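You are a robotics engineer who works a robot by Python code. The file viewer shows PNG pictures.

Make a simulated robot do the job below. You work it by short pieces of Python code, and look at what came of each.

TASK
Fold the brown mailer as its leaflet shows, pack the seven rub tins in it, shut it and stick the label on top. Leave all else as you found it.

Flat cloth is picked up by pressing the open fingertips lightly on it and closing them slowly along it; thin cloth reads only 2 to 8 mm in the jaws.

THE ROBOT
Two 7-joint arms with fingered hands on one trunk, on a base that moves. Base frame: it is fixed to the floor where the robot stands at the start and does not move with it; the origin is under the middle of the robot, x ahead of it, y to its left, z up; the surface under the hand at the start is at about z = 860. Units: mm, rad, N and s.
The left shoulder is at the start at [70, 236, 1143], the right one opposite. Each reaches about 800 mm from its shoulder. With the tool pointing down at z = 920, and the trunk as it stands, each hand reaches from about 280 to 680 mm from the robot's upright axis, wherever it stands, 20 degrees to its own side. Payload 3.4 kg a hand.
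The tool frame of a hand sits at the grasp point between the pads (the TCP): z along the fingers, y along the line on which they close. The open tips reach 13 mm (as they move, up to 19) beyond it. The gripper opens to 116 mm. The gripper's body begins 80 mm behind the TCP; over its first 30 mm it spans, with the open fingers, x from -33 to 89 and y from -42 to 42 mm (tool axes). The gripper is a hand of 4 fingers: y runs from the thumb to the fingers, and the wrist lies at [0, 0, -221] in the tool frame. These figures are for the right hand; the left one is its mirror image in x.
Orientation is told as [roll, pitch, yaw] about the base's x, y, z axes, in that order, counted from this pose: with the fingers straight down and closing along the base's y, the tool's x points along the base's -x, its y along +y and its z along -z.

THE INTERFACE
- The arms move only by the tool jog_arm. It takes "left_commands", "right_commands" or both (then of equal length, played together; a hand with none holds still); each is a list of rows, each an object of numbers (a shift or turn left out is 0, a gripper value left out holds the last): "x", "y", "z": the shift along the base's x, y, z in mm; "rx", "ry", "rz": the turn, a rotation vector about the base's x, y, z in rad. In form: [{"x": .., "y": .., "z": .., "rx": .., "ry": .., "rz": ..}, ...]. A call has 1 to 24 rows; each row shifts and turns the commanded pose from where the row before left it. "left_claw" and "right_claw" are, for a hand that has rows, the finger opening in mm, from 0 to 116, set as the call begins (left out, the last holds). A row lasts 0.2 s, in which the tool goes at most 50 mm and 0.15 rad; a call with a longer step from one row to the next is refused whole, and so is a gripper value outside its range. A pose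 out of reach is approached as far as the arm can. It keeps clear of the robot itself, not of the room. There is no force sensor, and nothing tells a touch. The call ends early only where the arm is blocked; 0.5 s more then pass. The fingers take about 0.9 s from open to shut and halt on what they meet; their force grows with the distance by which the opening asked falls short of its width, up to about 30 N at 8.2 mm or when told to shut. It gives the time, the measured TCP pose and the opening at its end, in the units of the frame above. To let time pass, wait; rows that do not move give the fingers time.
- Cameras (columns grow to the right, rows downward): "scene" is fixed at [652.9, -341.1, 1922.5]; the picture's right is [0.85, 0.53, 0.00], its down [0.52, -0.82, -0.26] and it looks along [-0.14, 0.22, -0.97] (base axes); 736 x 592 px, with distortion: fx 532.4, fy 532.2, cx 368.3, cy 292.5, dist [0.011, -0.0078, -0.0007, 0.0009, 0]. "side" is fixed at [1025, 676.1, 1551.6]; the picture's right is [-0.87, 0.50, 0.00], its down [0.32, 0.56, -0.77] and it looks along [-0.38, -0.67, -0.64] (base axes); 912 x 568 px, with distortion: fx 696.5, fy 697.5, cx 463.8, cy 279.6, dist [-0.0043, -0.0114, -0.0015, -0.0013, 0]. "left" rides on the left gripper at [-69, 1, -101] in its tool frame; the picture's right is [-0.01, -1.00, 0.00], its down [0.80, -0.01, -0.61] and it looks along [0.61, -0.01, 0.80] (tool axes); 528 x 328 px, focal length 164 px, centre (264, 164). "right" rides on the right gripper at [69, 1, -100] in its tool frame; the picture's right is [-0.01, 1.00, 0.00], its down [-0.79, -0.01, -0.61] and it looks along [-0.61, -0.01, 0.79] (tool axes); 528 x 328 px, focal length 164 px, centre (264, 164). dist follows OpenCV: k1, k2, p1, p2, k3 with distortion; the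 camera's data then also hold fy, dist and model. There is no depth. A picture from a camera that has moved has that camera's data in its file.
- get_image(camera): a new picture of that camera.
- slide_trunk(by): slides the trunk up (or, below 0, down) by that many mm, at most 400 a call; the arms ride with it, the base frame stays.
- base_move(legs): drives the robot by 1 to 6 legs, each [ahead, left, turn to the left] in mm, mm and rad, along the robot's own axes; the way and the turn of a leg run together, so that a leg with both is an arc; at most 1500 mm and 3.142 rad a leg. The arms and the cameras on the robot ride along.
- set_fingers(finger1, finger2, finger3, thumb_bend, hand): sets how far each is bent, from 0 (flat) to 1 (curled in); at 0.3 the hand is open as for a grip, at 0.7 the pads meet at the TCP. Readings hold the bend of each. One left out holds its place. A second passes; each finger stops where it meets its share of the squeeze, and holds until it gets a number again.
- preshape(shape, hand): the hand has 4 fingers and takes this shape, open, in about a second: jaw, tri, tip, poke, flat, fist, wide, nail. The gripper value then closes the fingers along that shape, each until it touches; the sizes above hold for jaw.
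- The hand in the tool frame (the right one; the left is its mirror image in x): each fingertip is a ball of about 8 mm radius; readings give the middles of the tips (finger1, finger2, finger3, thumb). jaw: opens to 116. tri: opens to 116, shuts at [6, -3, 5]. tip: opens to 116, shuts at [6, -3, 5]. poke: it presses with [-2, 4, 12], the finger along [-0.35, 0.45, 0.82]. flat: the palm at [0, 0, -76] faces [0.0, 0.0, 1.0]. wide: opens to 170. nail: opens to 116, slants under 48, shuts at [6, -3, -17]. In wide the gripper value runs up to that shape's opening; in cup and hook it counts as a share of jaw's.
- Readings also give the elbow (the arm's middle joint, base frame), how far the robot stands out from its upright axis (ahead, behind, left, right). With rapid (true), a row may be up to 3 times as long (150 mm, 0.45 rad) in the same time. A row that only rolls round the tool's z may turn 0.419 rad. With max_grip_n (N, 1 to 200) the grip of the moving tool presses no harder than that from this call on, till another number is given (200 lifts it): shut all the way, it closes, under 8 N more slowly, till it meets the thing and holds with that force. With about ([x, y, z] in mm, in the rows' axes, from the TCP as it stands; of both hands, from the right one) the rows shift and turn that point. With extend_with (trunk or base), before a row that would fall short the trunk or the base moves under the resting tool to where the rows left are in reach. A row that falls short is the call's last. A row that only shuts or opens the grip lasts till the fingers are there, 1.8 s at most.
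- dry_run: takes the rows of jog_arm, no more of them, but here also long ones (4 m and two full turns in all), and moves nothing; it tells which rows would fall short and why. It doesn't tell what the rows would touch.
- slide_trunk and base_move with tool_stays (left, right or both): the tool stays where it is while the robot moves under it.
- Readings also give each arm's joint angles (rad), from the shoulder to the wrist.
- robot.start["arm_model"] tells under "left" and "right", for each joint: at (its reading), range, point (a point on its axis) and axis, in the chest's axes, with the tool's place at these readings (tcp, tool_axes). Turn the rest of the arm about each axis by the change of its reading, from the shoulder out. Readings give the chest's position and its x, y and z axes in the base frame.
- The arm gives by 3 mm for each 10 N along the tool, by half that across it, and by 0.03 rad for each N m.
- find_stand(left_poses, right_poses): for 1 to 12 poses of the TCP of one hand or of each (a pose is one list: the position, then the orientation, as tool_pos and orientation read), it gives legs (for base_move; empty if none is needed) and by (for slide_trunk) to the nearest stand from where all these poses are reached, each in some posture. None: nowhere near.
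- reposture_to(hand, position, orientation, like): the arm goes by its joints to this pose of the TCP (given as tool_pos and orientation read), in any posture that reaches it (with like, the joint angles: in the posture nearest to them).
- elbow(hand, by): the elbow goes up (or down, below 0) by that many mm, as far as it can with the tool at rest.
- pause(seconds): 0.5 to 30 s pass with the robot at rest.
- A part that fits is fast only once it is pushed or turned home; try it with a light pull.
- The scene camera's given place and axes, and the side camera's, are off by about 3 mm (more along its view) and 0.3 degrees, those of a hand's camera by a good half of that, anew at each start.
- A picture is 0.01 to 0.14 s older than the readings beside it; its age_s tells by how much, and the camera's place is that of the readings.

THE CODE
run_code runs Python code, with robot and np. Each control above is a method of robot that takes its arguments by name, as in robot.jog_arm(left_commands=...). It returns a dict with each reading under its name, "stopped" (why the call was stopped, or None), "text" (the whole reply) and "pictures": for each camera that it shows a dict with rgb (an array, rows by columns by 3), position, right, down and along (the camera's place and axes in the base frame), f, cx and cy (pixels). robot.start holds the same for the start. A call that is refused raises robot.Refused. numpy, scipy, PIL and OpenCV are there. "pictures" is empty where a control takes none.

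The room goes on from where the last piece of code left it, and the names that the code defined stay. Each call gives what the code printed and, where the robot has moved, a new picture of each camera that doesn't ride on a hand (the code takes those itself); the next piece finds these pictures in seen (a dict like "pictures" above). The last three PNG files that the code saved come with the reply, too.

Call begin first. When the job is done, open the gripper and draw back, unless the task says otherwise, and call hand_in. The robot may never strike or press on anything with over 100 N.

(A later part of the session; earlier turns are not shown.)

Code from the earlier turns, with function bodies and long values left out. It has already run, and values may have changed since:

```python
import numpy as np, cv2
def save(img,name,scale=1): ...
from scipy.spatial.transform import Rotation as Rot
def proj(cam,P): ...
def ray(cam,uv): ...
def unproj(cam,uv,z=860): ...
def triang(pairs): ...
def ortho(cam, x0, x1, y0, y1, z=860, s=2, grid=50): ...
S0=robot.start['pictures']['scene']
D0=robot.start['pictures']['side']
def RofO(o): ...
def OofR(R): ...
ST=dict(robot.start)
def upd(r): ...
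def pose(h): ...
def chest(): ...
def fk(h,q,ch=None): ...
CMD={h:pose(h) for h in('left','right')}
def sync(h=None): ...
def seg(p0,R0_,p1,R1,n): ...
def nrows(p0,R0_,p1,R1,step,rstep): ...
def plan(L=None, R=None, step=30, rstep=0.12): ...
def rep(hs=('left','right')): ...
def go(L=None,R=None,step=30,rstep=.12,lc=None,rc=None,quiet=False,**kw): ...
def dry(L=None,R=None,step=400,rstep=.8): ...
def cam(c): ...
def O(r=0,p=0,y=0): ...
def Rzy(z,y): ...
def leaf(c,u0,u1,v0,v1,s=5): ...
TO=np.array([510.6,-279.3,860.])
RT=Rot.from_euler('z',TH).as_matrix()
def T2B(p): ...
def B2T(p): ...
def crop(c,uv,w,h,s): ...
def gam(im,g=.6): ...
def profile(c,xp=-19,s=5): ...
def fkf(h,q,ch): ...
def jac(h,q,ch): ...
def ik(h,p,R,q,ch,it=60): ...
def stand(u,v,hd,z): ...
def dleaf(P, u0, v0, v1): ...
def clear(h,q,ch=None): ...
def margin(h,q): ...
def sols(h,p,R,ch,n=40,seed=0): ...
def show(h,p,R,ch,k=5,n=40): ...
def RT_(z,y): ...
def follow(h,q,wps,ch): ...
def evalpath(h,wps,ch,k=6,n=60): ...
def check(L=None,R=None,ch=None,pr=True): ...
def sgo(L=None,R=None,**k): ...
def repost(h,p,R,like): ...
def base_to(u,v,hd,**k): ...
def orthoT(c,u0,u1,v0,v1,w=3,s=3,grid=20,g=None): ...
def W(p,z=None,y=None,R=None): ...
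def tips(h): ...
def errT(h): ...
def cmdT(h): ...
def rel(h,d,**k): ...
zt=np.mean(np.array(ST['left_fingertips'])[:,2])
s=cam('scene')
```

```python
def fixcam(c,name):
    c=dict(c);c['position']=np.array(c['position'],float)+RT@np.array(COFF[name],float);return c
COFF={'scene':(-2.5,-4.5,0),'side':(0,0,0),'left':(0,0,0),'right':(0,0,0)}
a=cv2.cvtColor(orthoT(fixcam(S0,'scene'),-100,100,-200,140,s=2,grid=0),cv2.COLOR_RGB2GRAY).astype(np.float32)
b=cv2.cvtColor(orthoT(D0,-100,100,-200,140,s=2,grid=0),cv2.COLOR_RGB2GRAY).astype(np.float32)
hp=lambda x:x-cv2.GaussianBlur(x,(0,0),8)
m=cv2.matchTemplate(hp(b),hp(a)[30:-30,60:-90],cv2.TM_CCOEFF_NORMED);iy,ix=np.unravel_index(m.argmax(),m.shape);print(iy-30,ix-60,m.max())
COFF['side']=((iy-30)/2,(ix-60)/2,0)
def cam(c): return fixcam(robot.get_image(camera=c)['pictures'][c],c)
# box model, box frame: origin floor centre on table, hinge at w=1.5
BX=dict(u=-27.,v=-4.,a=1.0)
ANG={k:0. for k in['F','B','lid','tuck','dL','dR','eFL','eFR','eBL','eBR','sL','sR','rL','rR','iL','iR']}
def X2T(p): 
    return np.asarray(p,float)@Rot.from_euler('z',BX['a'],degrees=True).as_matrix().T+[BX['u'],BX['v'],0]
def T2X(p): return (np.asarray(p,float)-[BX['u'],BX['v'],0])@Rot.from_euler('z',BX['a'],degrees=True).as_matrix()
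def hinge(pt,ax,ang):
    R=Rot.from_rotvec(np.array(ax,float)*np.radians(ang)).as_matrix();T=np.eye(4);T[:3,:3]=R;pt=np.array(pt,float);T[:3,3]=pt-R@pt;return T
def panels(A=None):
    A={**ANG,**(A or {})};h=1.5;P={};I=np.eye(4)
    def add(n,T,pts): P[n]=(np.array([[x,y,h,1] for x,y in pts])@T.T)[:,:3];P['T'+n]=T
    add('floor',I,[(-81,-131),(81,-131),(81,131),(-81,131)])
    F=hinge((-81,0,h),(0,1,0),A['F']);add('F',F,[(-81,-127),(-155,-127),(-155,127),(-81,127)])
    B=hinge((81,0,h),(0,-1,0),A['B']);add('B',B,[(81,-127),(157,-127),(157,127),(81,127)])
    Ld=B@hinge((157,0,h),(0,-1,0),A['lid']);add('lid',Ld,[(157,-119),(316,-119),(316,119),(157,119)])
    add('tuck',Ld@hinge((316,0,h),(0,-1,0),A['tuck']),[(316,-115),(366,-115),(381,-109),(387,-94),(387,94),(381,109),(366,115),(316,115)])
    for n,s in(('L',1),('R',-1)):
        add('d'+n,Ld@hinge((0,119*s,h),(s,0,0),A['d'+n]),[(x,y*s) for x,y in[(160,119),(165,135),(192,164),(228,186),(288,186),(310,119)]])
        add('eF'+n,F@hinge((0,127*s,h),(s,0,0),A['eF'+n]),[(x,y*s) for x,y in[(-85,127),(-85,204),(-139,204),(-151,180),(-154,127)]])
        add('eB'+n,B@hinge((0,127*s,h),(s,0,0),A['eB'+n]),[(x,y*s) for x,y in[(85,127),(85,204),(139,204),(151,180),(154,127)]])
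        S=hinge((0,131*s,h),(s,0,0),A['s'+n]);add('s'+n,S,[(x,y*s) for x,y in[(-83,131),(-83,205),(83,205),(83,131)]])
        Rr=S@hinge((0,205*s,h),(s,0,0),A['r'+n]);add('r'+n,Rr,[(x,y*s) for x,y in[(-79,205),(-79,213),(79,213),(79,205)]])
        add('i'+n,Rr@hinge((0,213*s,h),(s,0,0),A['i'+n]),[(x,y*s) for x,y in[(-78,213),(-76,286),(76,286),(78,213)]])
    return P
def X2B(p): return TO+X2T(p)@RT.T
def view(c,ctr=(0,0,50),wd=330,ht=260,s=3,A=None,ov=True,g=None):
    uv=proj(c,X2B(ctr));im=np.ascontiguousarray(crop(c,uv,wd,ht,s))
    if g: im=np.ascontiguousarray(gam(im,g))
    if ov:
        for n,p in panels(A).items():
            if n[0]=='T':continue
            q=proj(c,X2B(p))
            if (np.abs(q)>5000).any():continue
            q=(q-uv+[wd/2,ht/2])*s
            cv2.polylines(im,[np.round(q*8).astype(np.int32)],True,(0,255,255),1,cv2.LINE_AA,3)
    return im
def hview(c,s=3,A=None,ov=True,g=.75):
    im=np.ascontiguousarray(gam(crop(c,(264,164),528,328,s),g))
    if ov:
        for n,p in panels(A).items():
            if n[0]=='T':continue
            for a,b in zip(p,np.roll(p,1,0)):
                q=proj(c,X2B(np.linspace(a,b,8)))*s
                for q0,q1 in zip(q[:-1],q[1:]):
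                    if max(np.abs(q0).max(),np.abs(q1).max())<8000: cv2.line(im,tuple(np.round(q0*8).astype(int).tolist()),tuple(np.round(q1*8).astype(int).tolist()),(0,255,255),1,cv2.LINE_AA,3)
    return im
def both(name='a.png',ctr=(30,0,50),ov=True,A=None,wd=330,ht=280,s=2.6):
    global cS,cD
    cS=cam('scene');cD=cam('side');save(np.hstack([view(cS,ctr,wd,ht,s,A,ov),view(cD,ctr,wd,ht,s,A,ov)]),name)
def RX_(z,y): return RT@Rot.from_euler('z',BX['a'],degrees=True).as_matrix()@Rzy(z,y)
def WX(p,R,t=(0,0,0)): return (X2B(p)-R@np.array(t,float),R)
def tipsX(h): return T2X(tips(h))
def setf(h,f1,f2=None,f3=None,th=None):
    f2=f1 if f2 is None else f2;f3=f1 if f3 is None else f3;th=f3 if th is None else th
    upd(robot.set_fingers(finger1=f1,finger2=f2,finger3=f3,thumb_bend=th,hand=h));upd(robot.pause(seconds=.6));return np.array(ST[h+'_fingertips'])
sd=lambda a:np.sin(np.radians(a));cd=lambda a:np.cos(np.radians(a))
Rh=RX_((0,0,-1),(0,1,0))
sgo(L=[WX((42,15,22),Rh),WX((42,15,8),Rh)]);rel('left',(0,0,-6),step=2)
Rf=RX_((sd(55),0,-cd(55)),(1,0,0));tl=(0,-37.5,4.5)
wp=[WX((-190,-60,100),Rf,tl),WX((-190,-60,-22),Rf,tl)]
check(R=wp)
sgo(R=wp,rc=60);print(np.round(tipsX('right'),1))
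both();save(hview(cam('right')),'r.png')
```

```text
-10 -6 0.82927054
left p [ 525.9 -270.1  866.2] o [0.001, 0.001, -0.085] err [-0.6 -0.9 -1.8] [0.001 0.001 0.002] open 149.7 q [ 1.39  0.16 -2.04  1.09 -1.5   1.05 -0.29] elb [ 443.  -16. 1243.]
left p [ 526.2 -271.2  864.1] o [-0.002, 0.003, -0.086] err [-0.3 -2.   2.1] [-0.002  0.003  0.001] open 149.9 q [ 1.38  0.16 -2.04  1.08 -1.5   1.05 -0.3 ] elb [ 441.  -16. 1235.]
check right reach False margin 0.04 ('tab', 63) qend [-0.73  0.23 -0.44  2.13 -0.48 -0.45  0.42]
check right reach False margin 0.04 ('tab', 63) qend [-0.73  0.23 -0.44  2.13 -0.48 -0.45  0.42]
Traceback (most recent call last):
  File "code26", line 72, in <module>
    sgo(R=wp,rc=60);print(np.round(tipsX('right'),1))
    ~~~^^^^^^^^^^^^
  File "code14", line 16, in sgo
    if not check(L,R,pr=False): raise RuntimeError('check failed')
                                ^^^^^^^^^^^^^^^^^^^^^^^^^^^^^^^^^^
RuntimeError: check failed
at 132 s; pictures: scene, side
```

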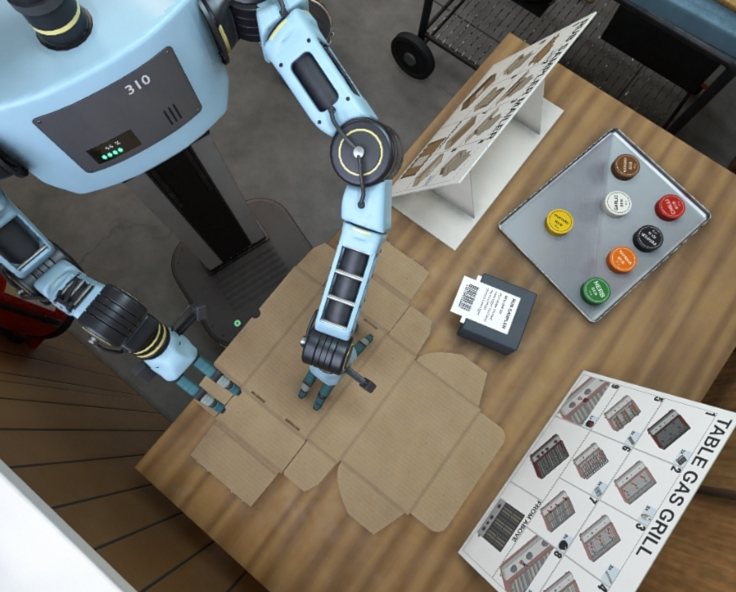

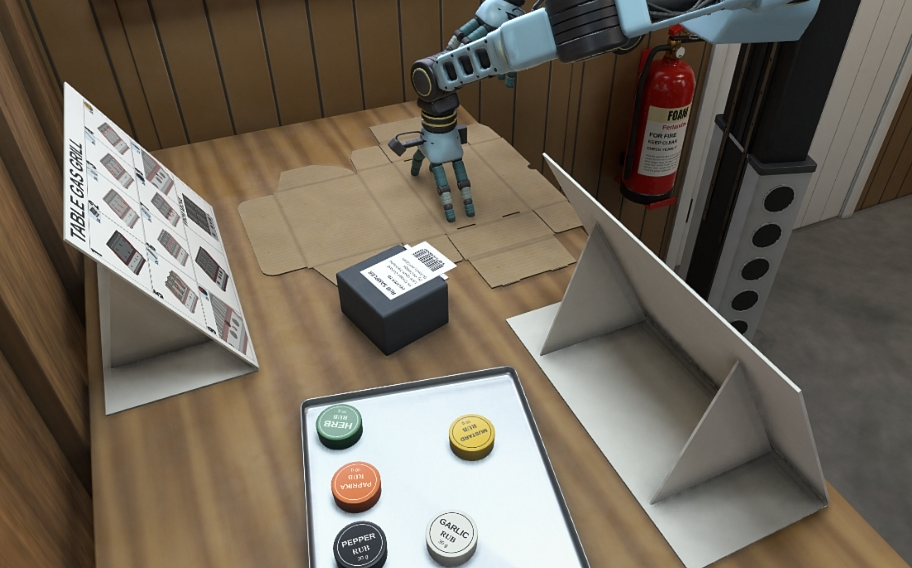

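```python
wp=[WX((-150,-60,60),RX_((sd(40),0,-cd(40)),(1,0,0)),tl),WX((-175,-60,25),Rf,tl),WX((-175,-60,-24),Rf,tl)]
check(R=wp)
sgo(R=wp,rc=60);print(np.round(tipsX('right'),1))
both();save(hview(cam('right')),'r.png')
```

```text
check right reach True margin 0.16 ('tab', 50) qend [-0.62  0.32 -0.52  2.09 -0.55 -0.52  0.59]
right p [ 322.2 -324.7  871.3] o [0.958, 0.0, -1.663] err [0.7 1.8 2. ] [ 0.     0.002 -0.005] open 59.2 q [-0.62  0.31 -0.53  2.1  -0.57 -0.54  0.6 ] elb [-151. -372. 1071.]
[[-132.   -39.4   40. ]
 [-132.   -76.8   40. ]
 [-174.3  -76.6  -22.5]
 [-174.7  -39.1  -23. ]]
at 135 s; pictures: scene, side, a.png, r.png
```

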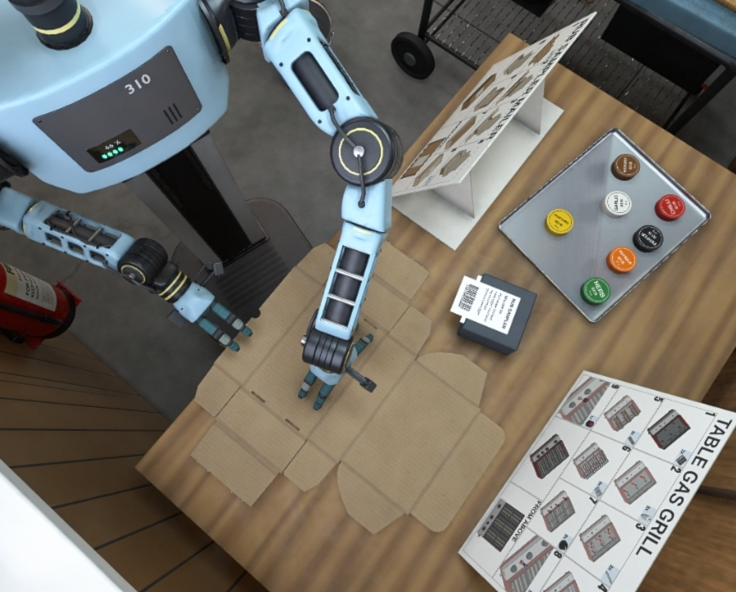

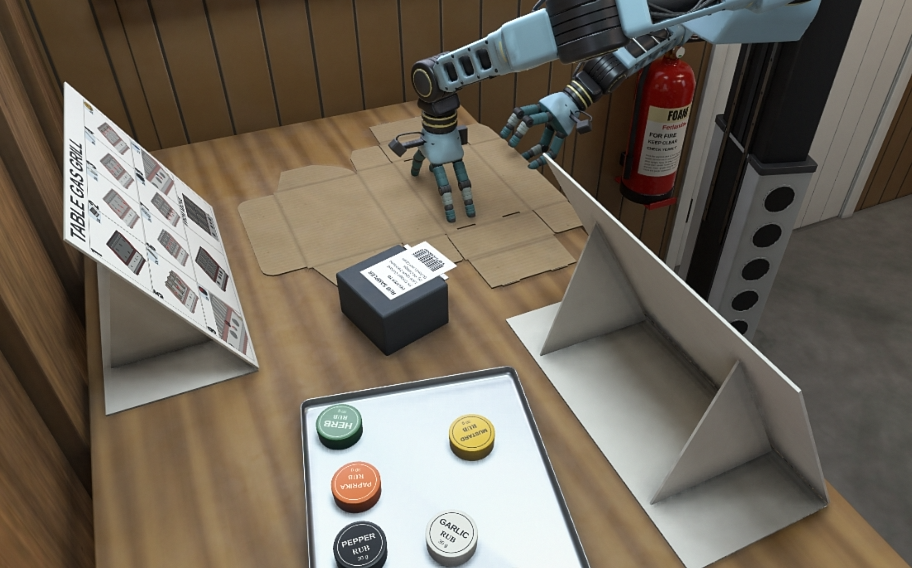

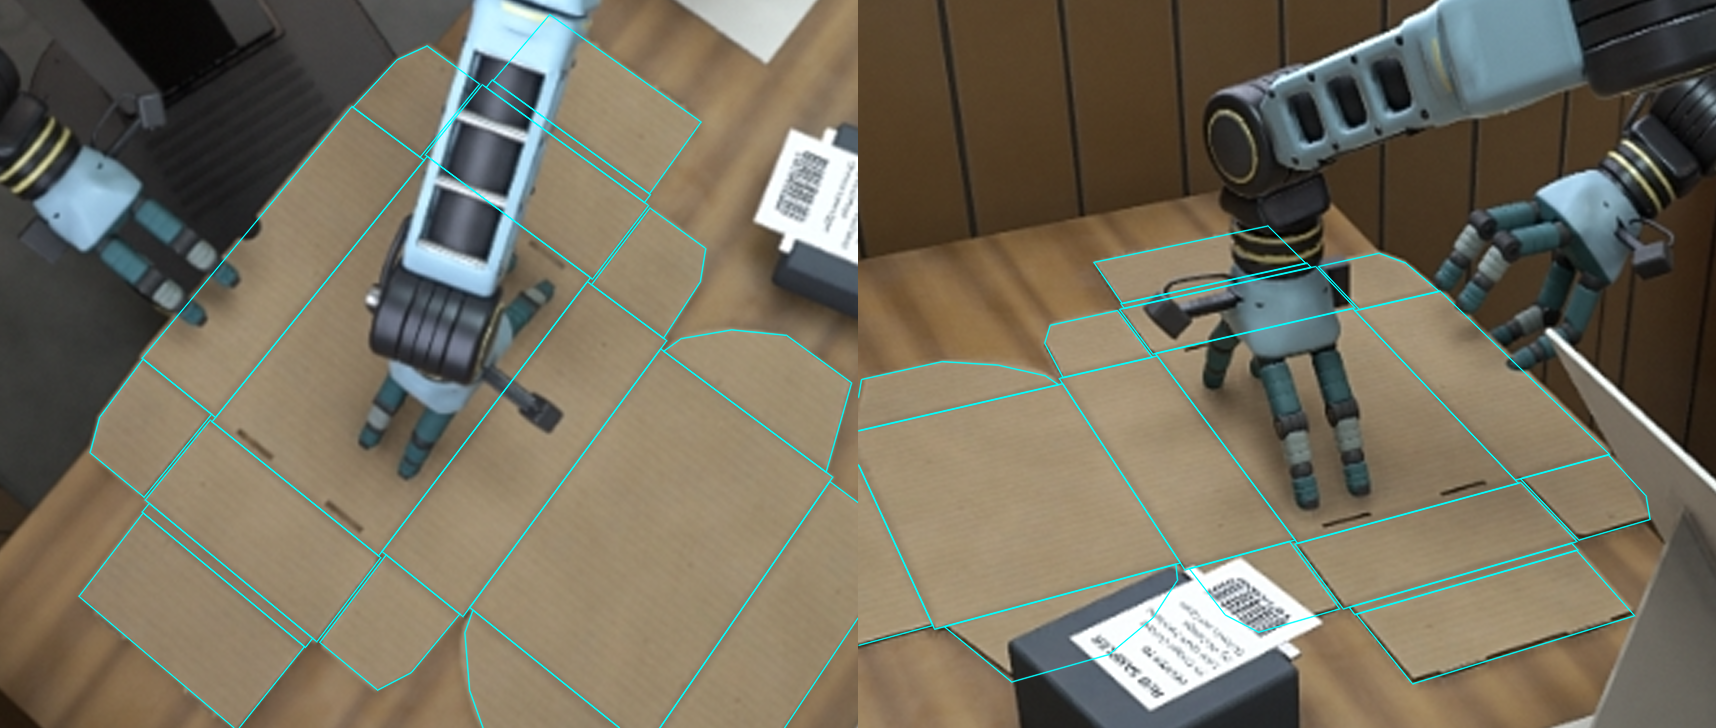

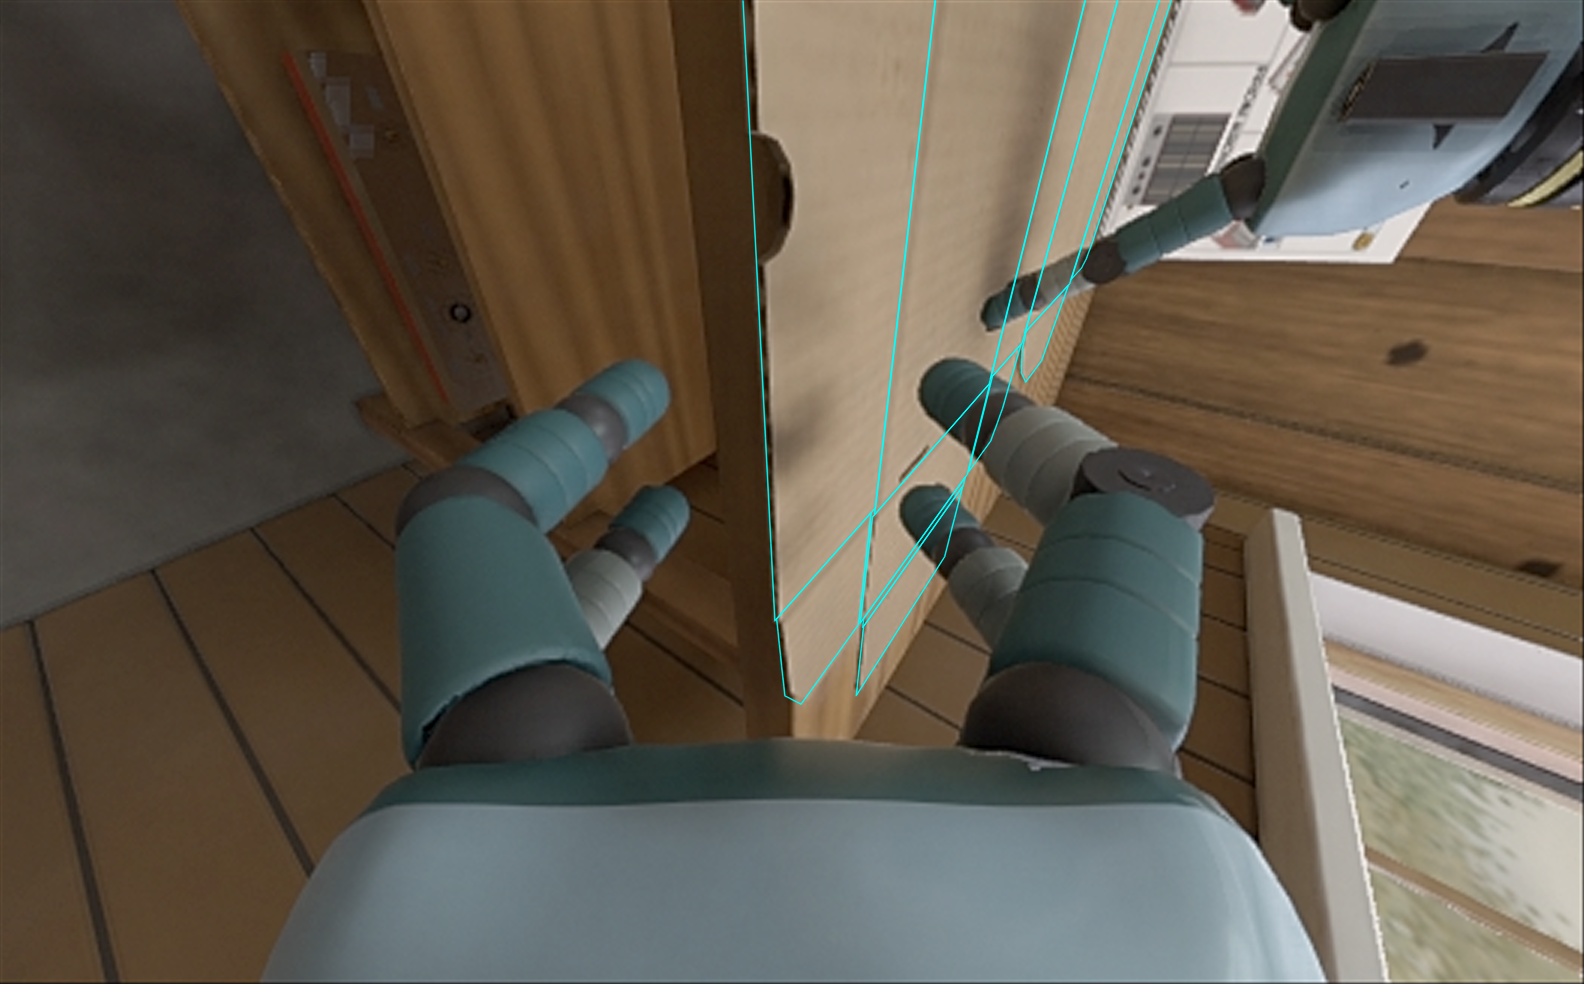

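```python
def frontpt(th,r=60,off=9,v=-60): return (-81-r*cd(th)-off*sd(th),v,1.5+r*sd(th)-off*cd(th))
sync('right')
sgo(R=[WX((-149,-60,-20),Rf,tl)],step=10)
sgo(R=[WX((-149,-60,0),Rf,tl),WX((-147,-60,15),Rf,tl)]+[WX(frontpt(t,r),Rf,tl) for t,r in[(30,63),(40,60),(50,58),(60,58)]],step=7)
print(np.round(tipsX('right'),1),errT('left'))
c1=cam('right')
sgo(R=[WX(frontpt(t,58),Rf,tl) for t in(50,40,30,22)],step=7)
c2=cam('right')
save(np.vstack([hview(c1,2.2,{'F':60}),hview(c2,2.2,{'F':40})]),'r.png');both(A={'F':40})
```

```text
right p [ 347.3 -328.5  870.5] o [0.967, 0.007, -1.654] err [-0.1  0.3 -2.8] [ 0.006 -0.008  0.004] open 59.2 q [-0.52  0.31 -0.55  2.06 -0.5  -0.57  0.58] elb [-126. -382. 1060.]
right p [ 378.  -333.1  936.8] o [0.959, 0.005, -1.652] err [-0.5 -1.6 -3.7] [0.005 0.001 0.006] open 46.0 q [-0.39  0.32 -0.58  2.22 -0.34 -0.82  0.46] elb [ -96. -392. 1048.]
[[ -84.4  -43.    94.7]
 [ -84.3  -80.2   94.1]
 [-115.   -80.8   47.1]
 [-116.3  -43.7   47.5]] [ 1.46456187 -1.28048644  6.1       ]
right p [ 357.8 -332.6  908.5] o [0.965, 0.006, -1.652] err [-0.4 -2.9  0.3] [ 0.006 -0.006  0.006] open 51.5 q [-0.48  0.33 -0.56  2.17 -0.42 -0.69  0.51] elb [-121. -388. 1059.]
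at 142 s; pictures: scene, side, r.png, a.png
```

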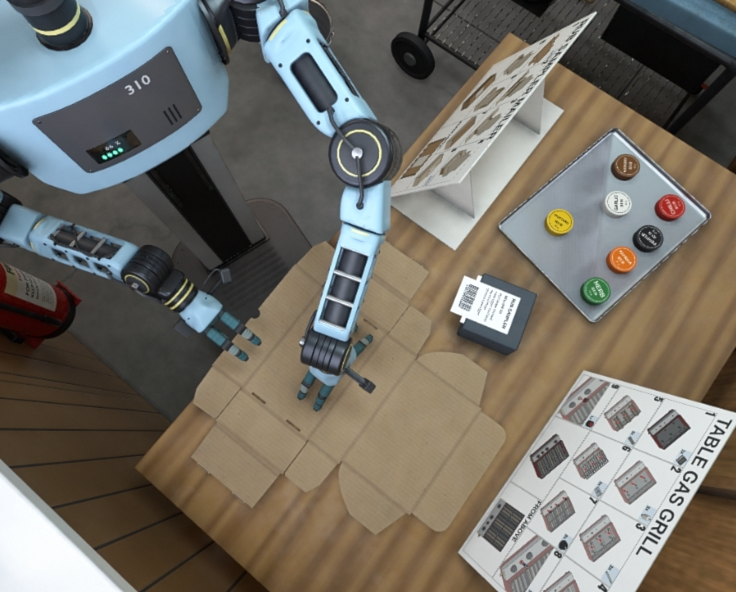

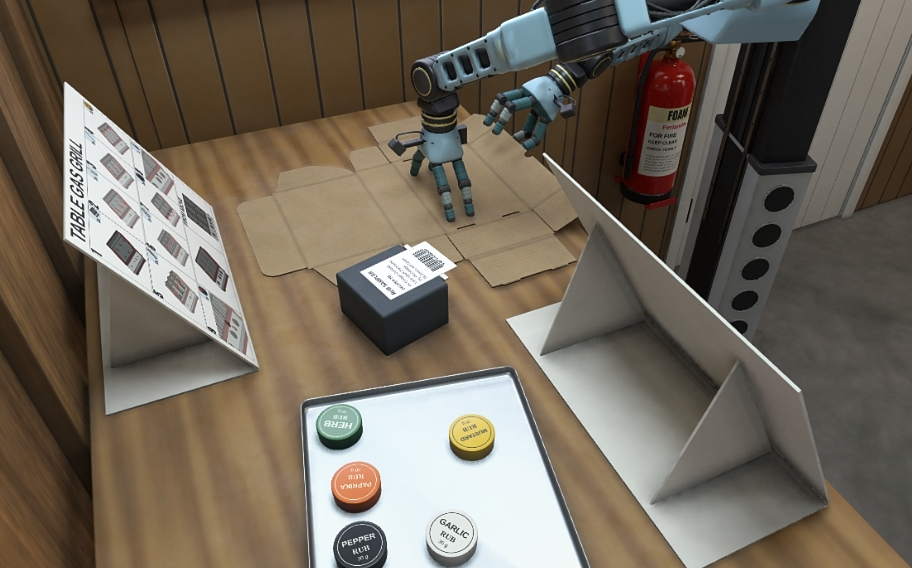

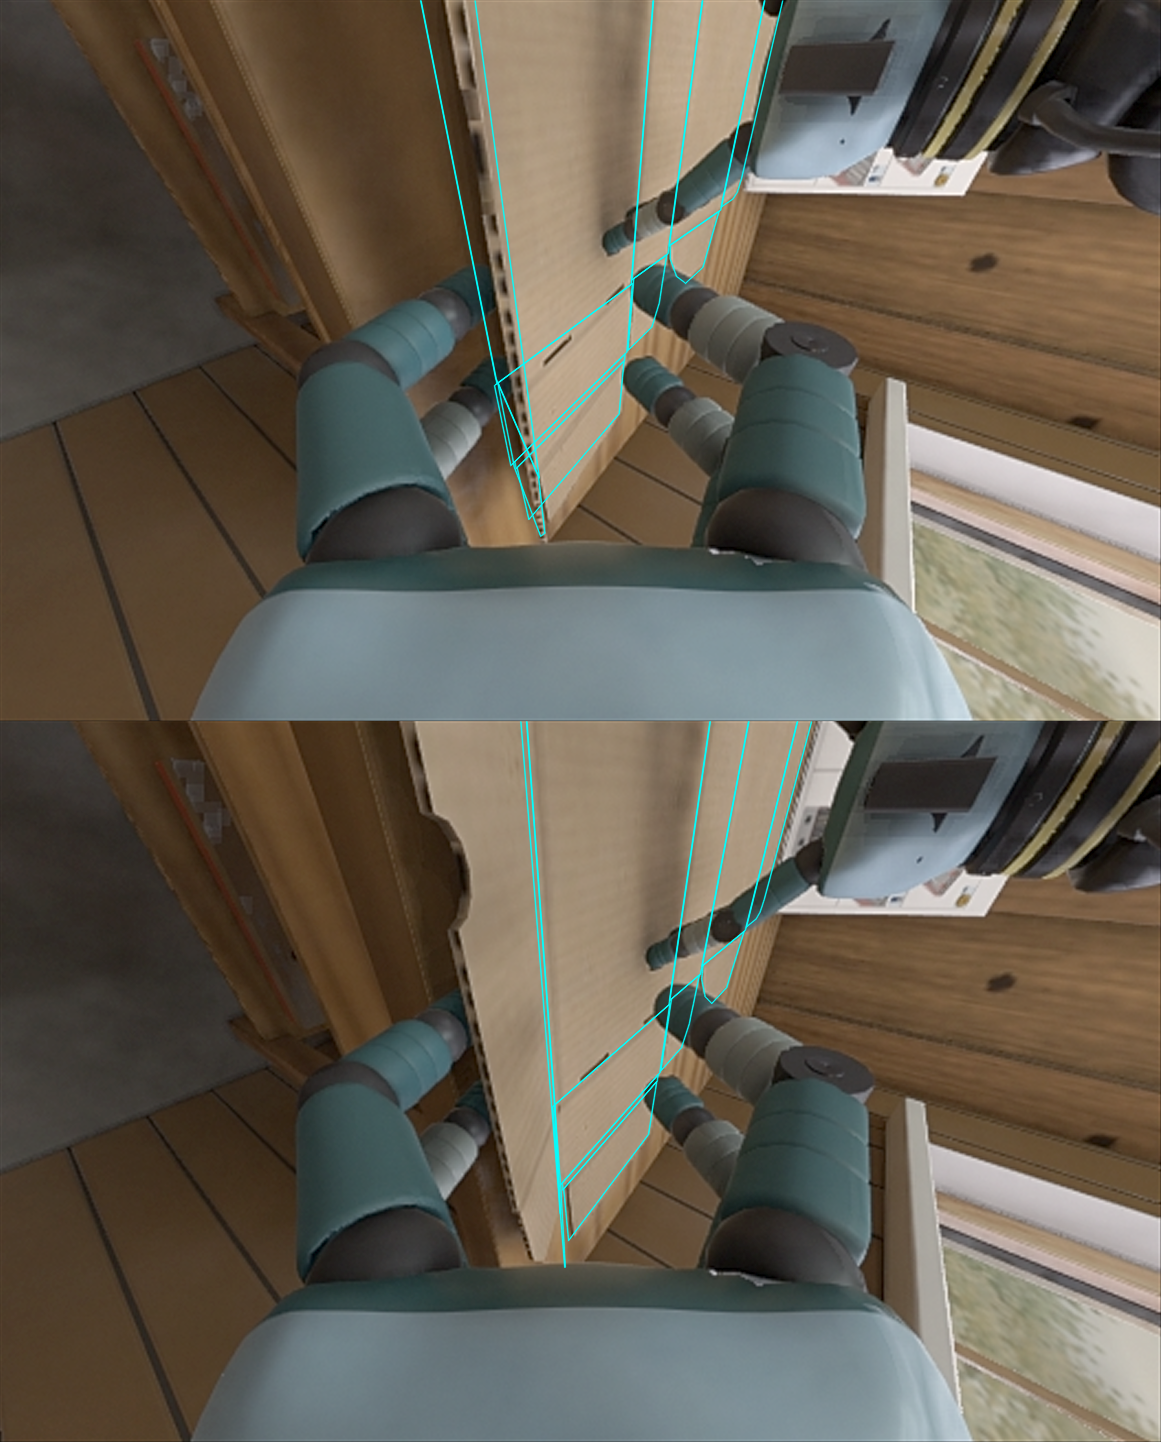

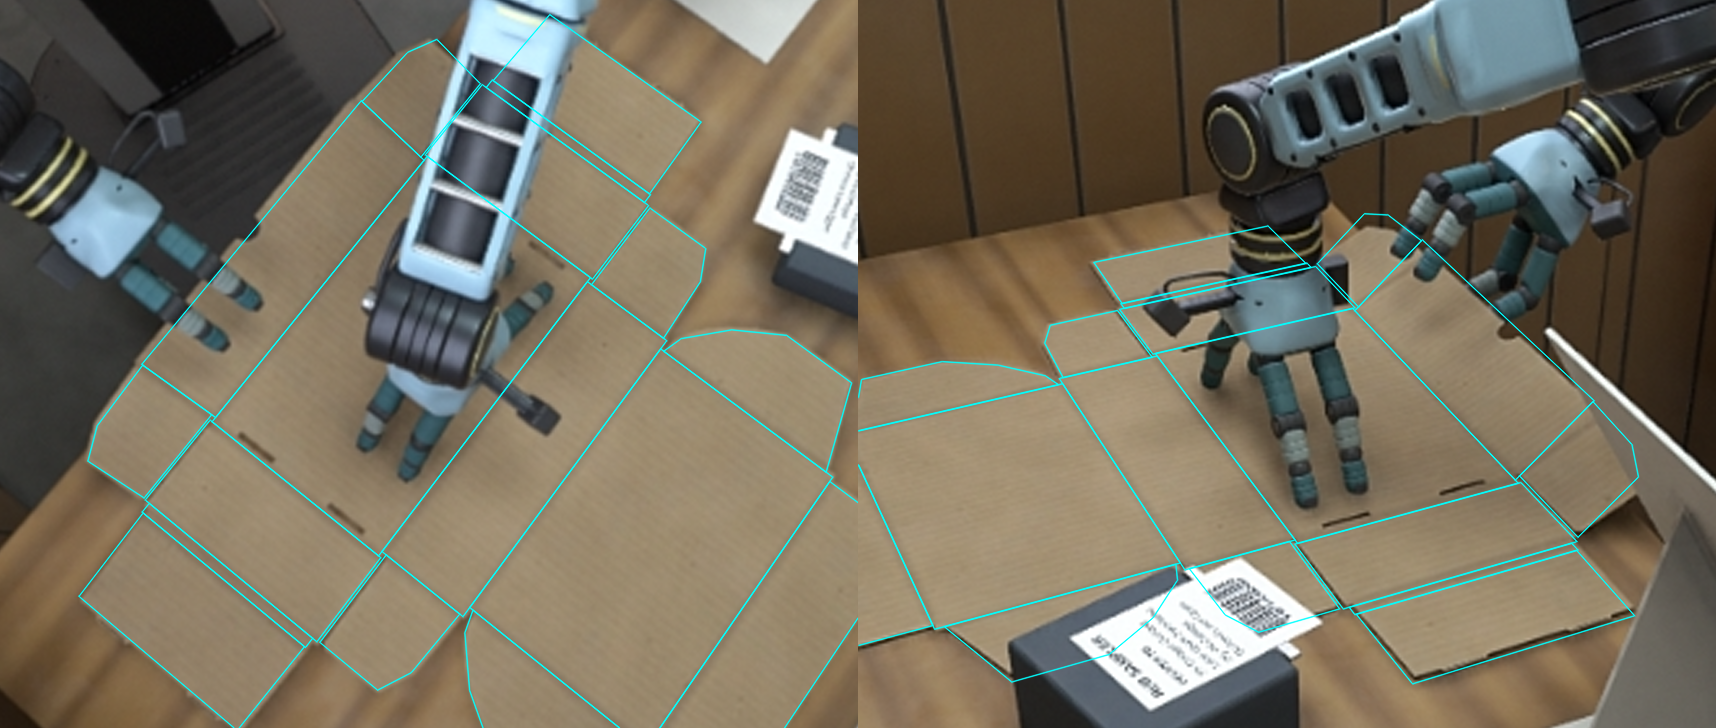

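```python
sgo(R=[WX((-147,-60,5),Rf,tl),WX((-152,-60,-5),Rf,tl),WX((-185,-60,-8),Rf,tl)],step=8)
print(np.round(tipsX('right'),1),errT('left'))
c2=cam('right')
save(hview(c2,2.5,{'F':25}),'r.png');both(A={'F':25})
```

```text
right p [ 311.8 -326.5  883.3] o [0.963, 0.002, -1.651] err [ 0.2 -0.8 -2. ] [ 0.002 -0.003  0.007] open 59.8 q [-0.66  0.35 -0.52  2.16 -0.56 -0.54  0.6 ] elb [-156. -373. 1081.]
[[-141.4  -41.5   51.9]
 [-142.9  -79.3   52. ]
 [-183.7  -78.9  -10.9]
 [-185.   -43.8  -10.6]] [-0.21029593 -0.65211446  3.3       ]
at 145 s; pictures: scene, side, r.png, a.png
```

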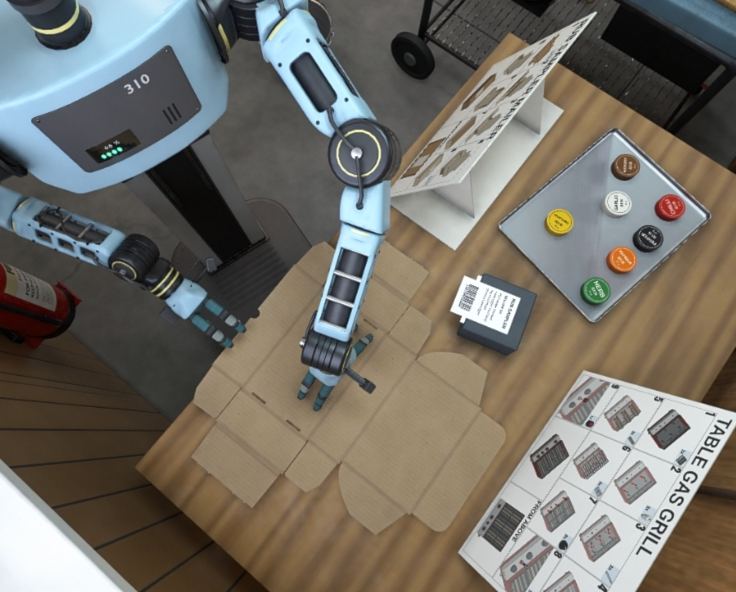

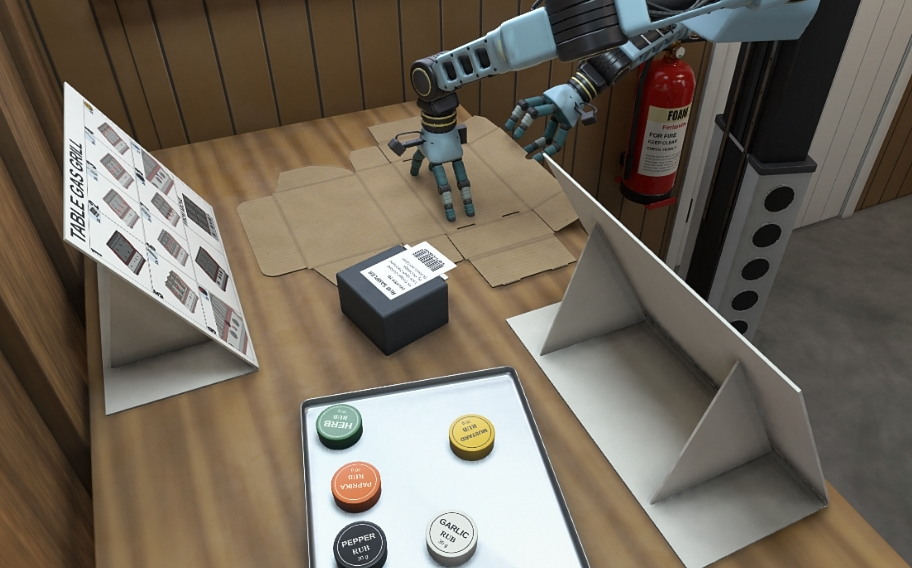

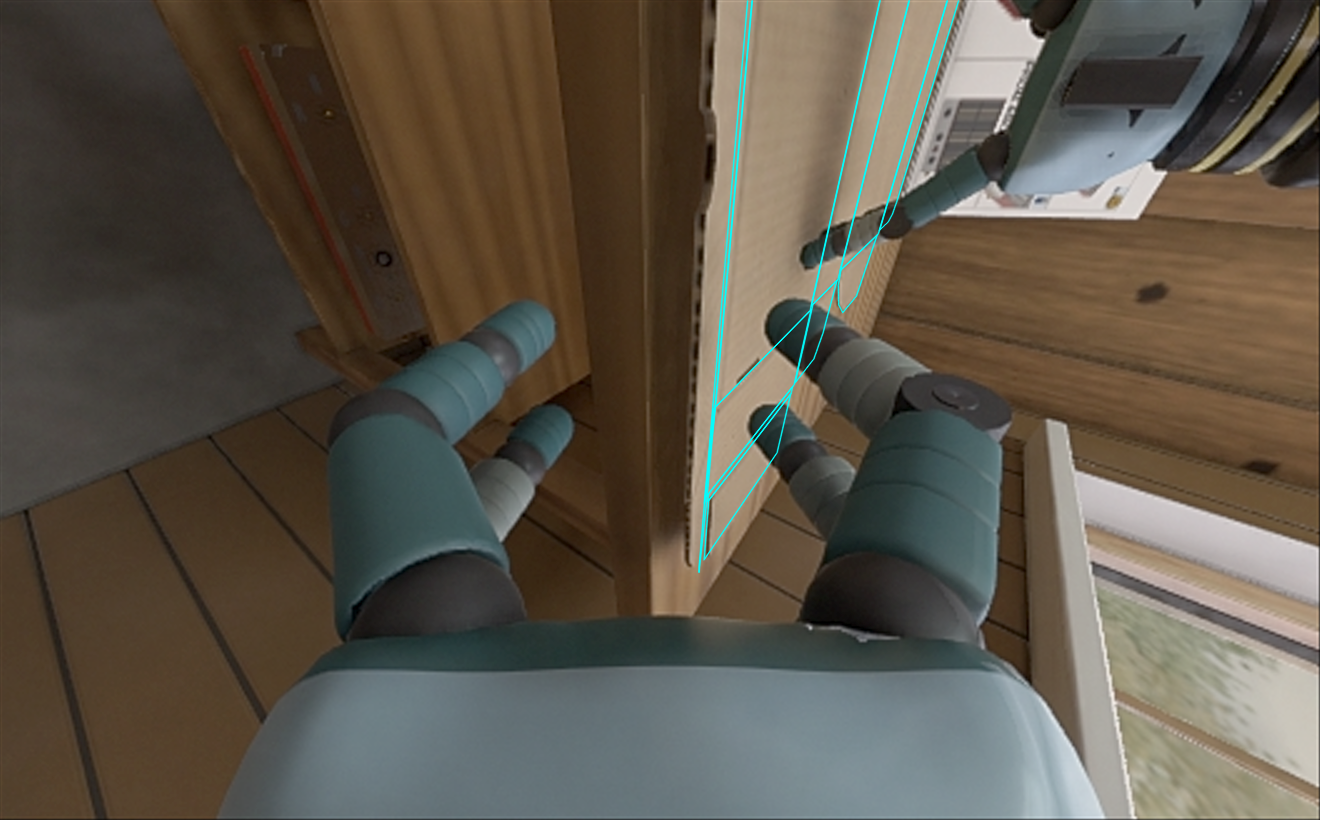

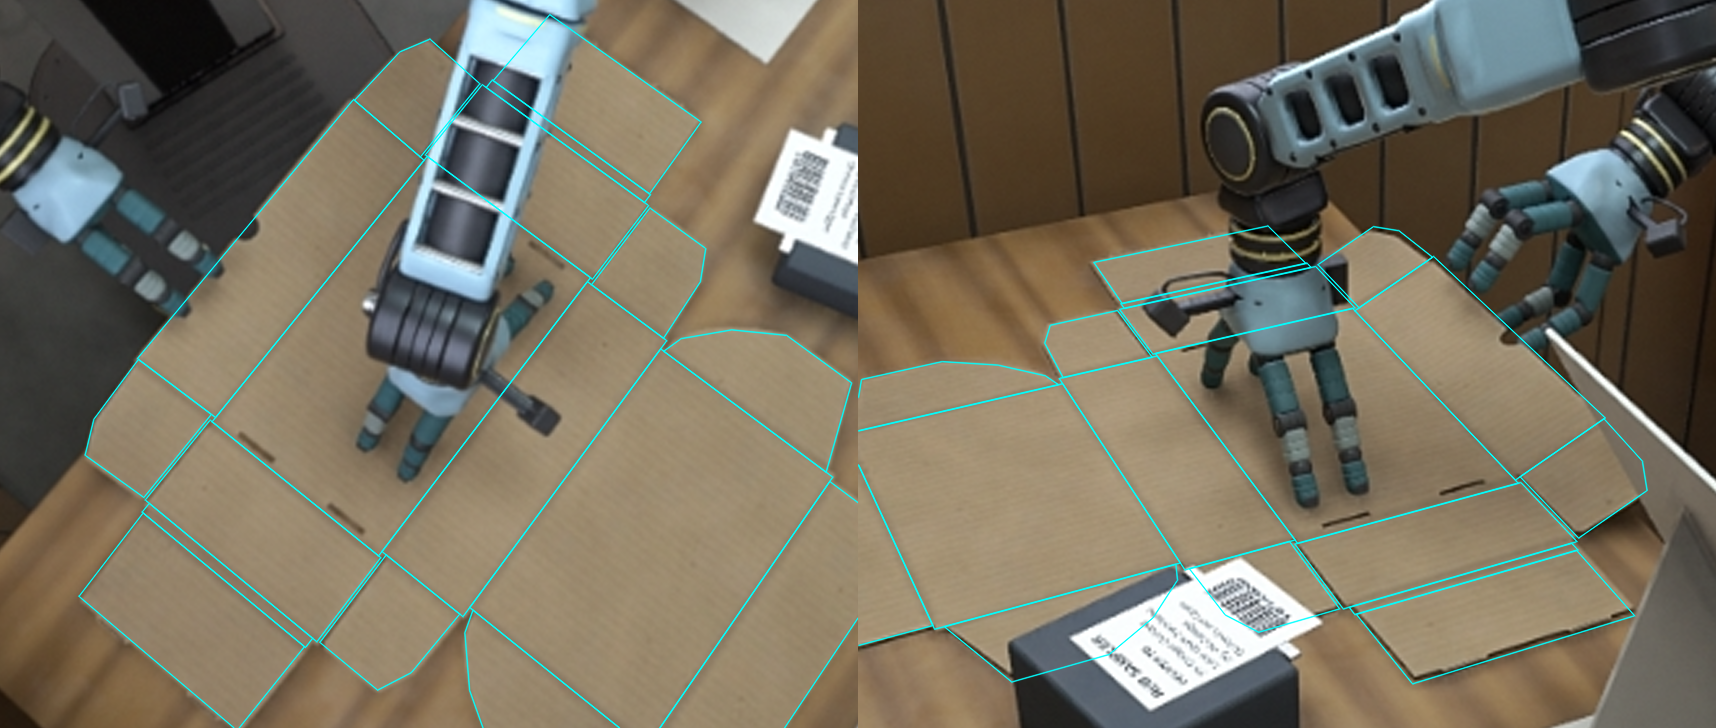

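```python
BX['u']=-26.
def hold(h,p,R,press=5,zc=6.3,up=15):
    # zc: TCP height at first touch
    k='L' if h=='left' else 'R'
    sgo(**{k:[WX((p[0],p[1],zc+up),R)]},quiet=True)
    e=errT(h);CMD[h]=(CMD[h][0]+RT@e*.7,CMD[h][1])
    go(**{k:[WX((p[0],p[1],zc+3),R)]},step=8,quiet=True)
    go(**{k:[WX((p[0],p[1],zc-press),R)]},step=3,quiet=True);print('hold err',np.round(errT(h),1))
rel('left',(0,0,20),quiet=True)
hold('left',(-8,25),Rh,6)
CMD['right']=(CMD['right'][0]+np.array([0,-.5,-2]),CMD['right'][1])
sgo(R=[WX((-150,-60,-2),Rf,tl),WX((-146,-60,12),Rf,tl)]+[WX(frontpt(t,r),Rf,tl) for t,r in[(25,64),(35,62),(50,61),(60,60),(70,60),(80,60)]],step=7)
print(np.round(tipsX('right'),1),errT('left'))
both('b.png',A={'F':80})
sgo(R=[WX(frontpt(t,60),Rf,tl) for t in(70,60,50,40)]+[WX((-175,-60,25),Rf,tl)],step=8)
both(A={'F':50})
```

```text
hold err [-0.9 -0.   4.9]
right p [ 396.  -331.3  951.8] o [0.959, 0.001, -1.651] err [-0.9  1.8 -0.5] [0.001 0.001 0.007] open 58.7 q [-0.32  0.29 -0.6   2.21 -0.31 -0.89  0.44] elb [ -76. -391. 1043.]
[[ -58.   -38.9  120.3]
 [ -59.5  -76.7  120.4]
 [-100.7  -76.1   58.5]
 [-100.8  -39.    57.3]] [-0.51591088 -0.19677116  5.1       ]
right p [ 321.3 -326.1  919.4] o [0.964, 0.001, -1.65] err [-1.2  0.5  1.1] [ 0.001 -0.004  0.008] open 59.4 q [-0.62  0.37 -0.55  2.27 -0.5  -0.66  0.55] elb [-155. -387. 1078.]
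at 157 s; pictures: scene, side, b.png, a.png
```

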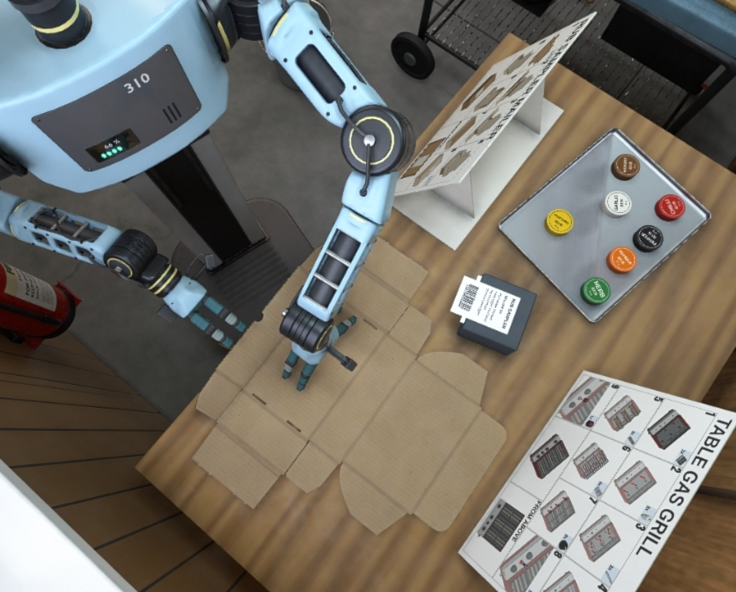

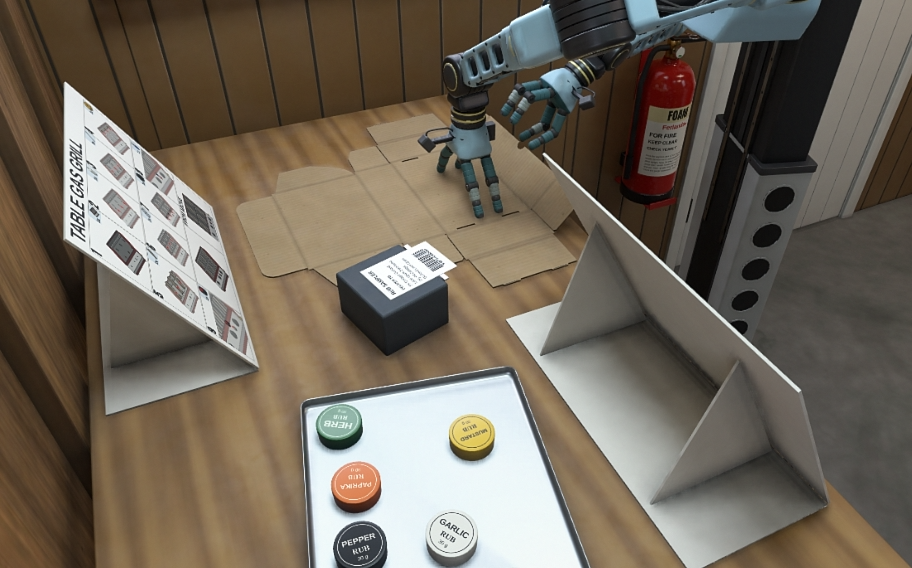

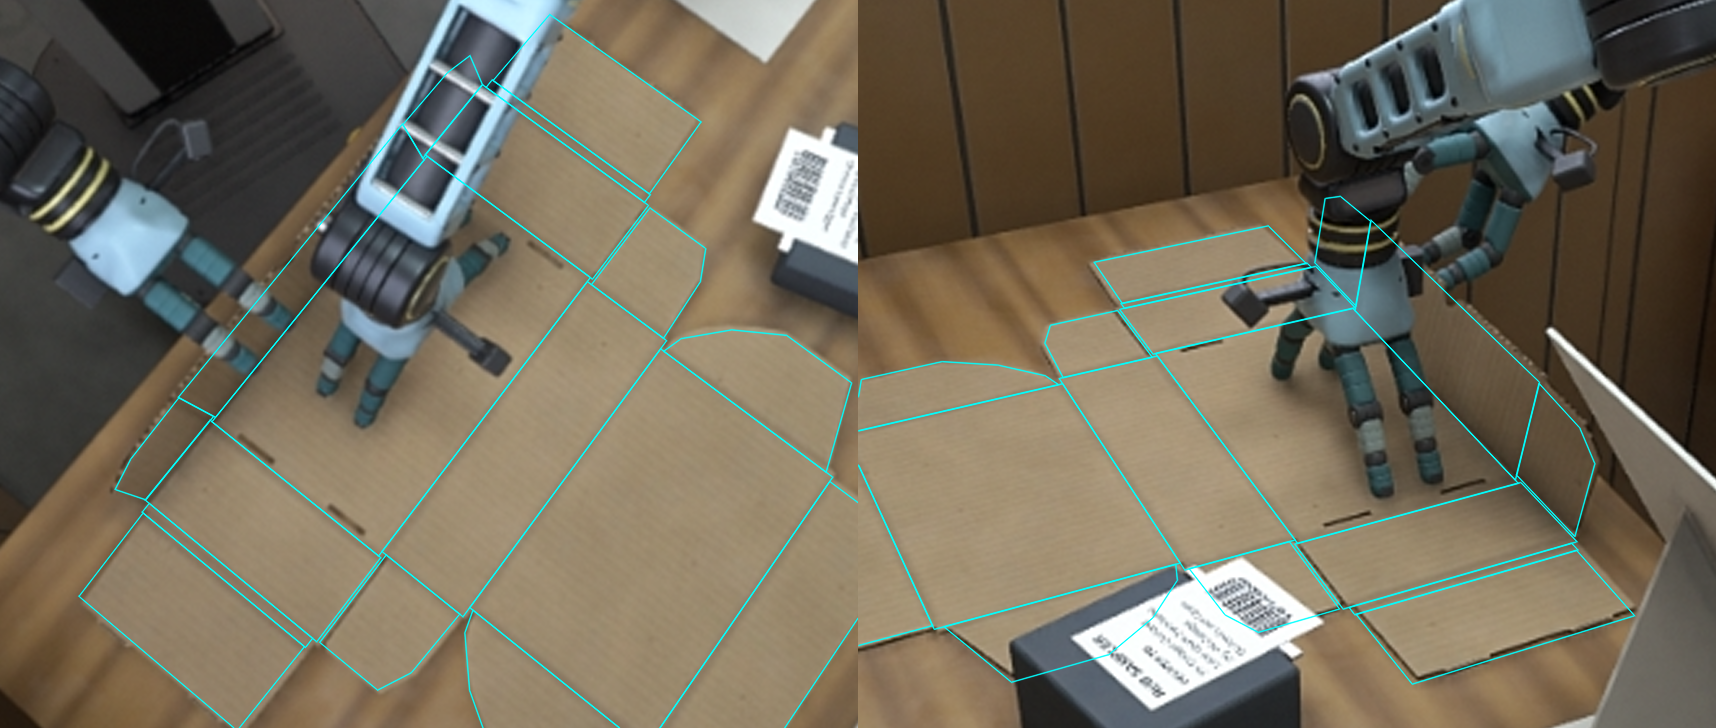

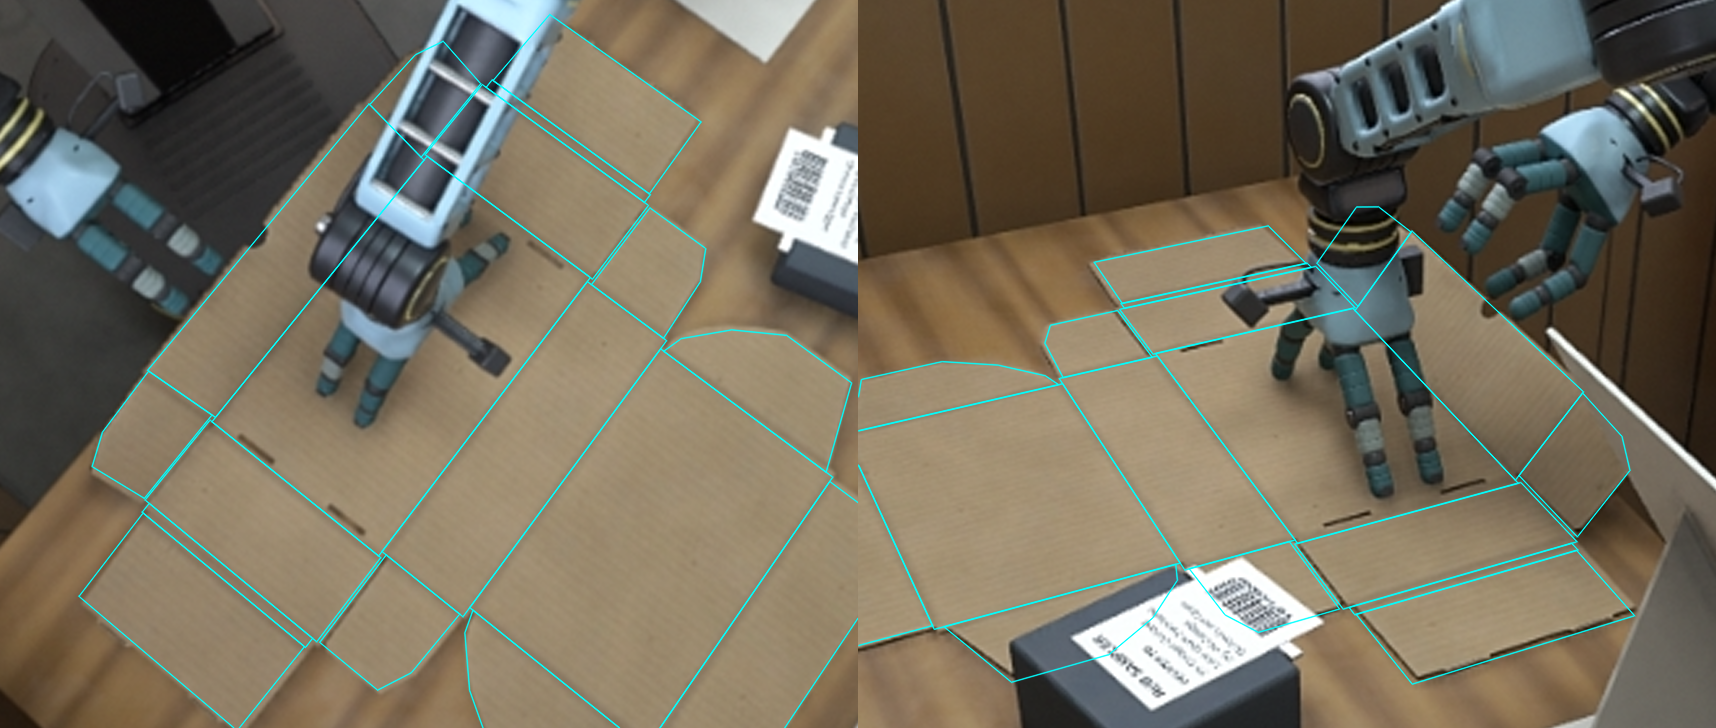

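```python
rel('left',(0,0,20),quiet=True)
hold('left',(20,25),Rh,6)
Rc=RX_((sd(60),0,-cd(60)),(1,0,0));tc=(0,0,4.5)
sgo(R=[WX((-175,-60,30),Rc,tc)],rc=0);upd(robot.pause(seconds=.6))
sgo(R=[WX(frontpt(t,r,10),Rc,tc) for t,r in[(30,56),(45,56),(60,56),(75,57),(90,58),(100,58),(110,58),(120,58)]],step=7)
print(np.round(tipsX('right'),1),errT('left'))
both('b.png',A={'F':120})
sgo(R=[WX(frontpt(t,58,10),Rc,tc) for t in(105,90,75)]+[WX((-150,-60,55),Rc,tc)],step=8)
both(A={'F':90})
```

```text
hold err [0.1 0.2 5.5]
right p [ 301.4 -324.4  893.3] o [1.049, 0.004, -1.654] err [0.5 0.3 1. ] [ 0.004 -0.002  0.004] open 9.4 q [-0.77  0.3  -0.46  2.16 -0.7  -0.37  0.67] elb [-177. -356. 1094.]
right p [ 414.5 -335.2  919.5] o [1.052, 0.004, -1.651] err [-0.3 -0.5  0.5] [ 0.004 -0.005  0.007] open 0.0 q [-0.31  0.27 -0.59  2.03 -0.41 -0.65  0.54] elb [ -73. -389. 1040.]
[[-57.9 -41.9  62.8]
 [-58.6 -79.7  62.5]
 [-62.2 -79.3  54.9]
 [-63.  -41.2  54.3]] [ 0.18254818 -0.08277704  5.8       ]
right p [ 324.8 -327.   918.8] o [1.051, 0.004, -1.652] err [-1.  -0.1  1.5] [ 0.004 -0.004  0.006] open 0.0 q [-0.66  0.35 -0.52  2.22 -0.6  -0.52  0.63] elb [-160. -380. 1084.]
at 171 s; pictures: scene, side, b.png, a.png
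```

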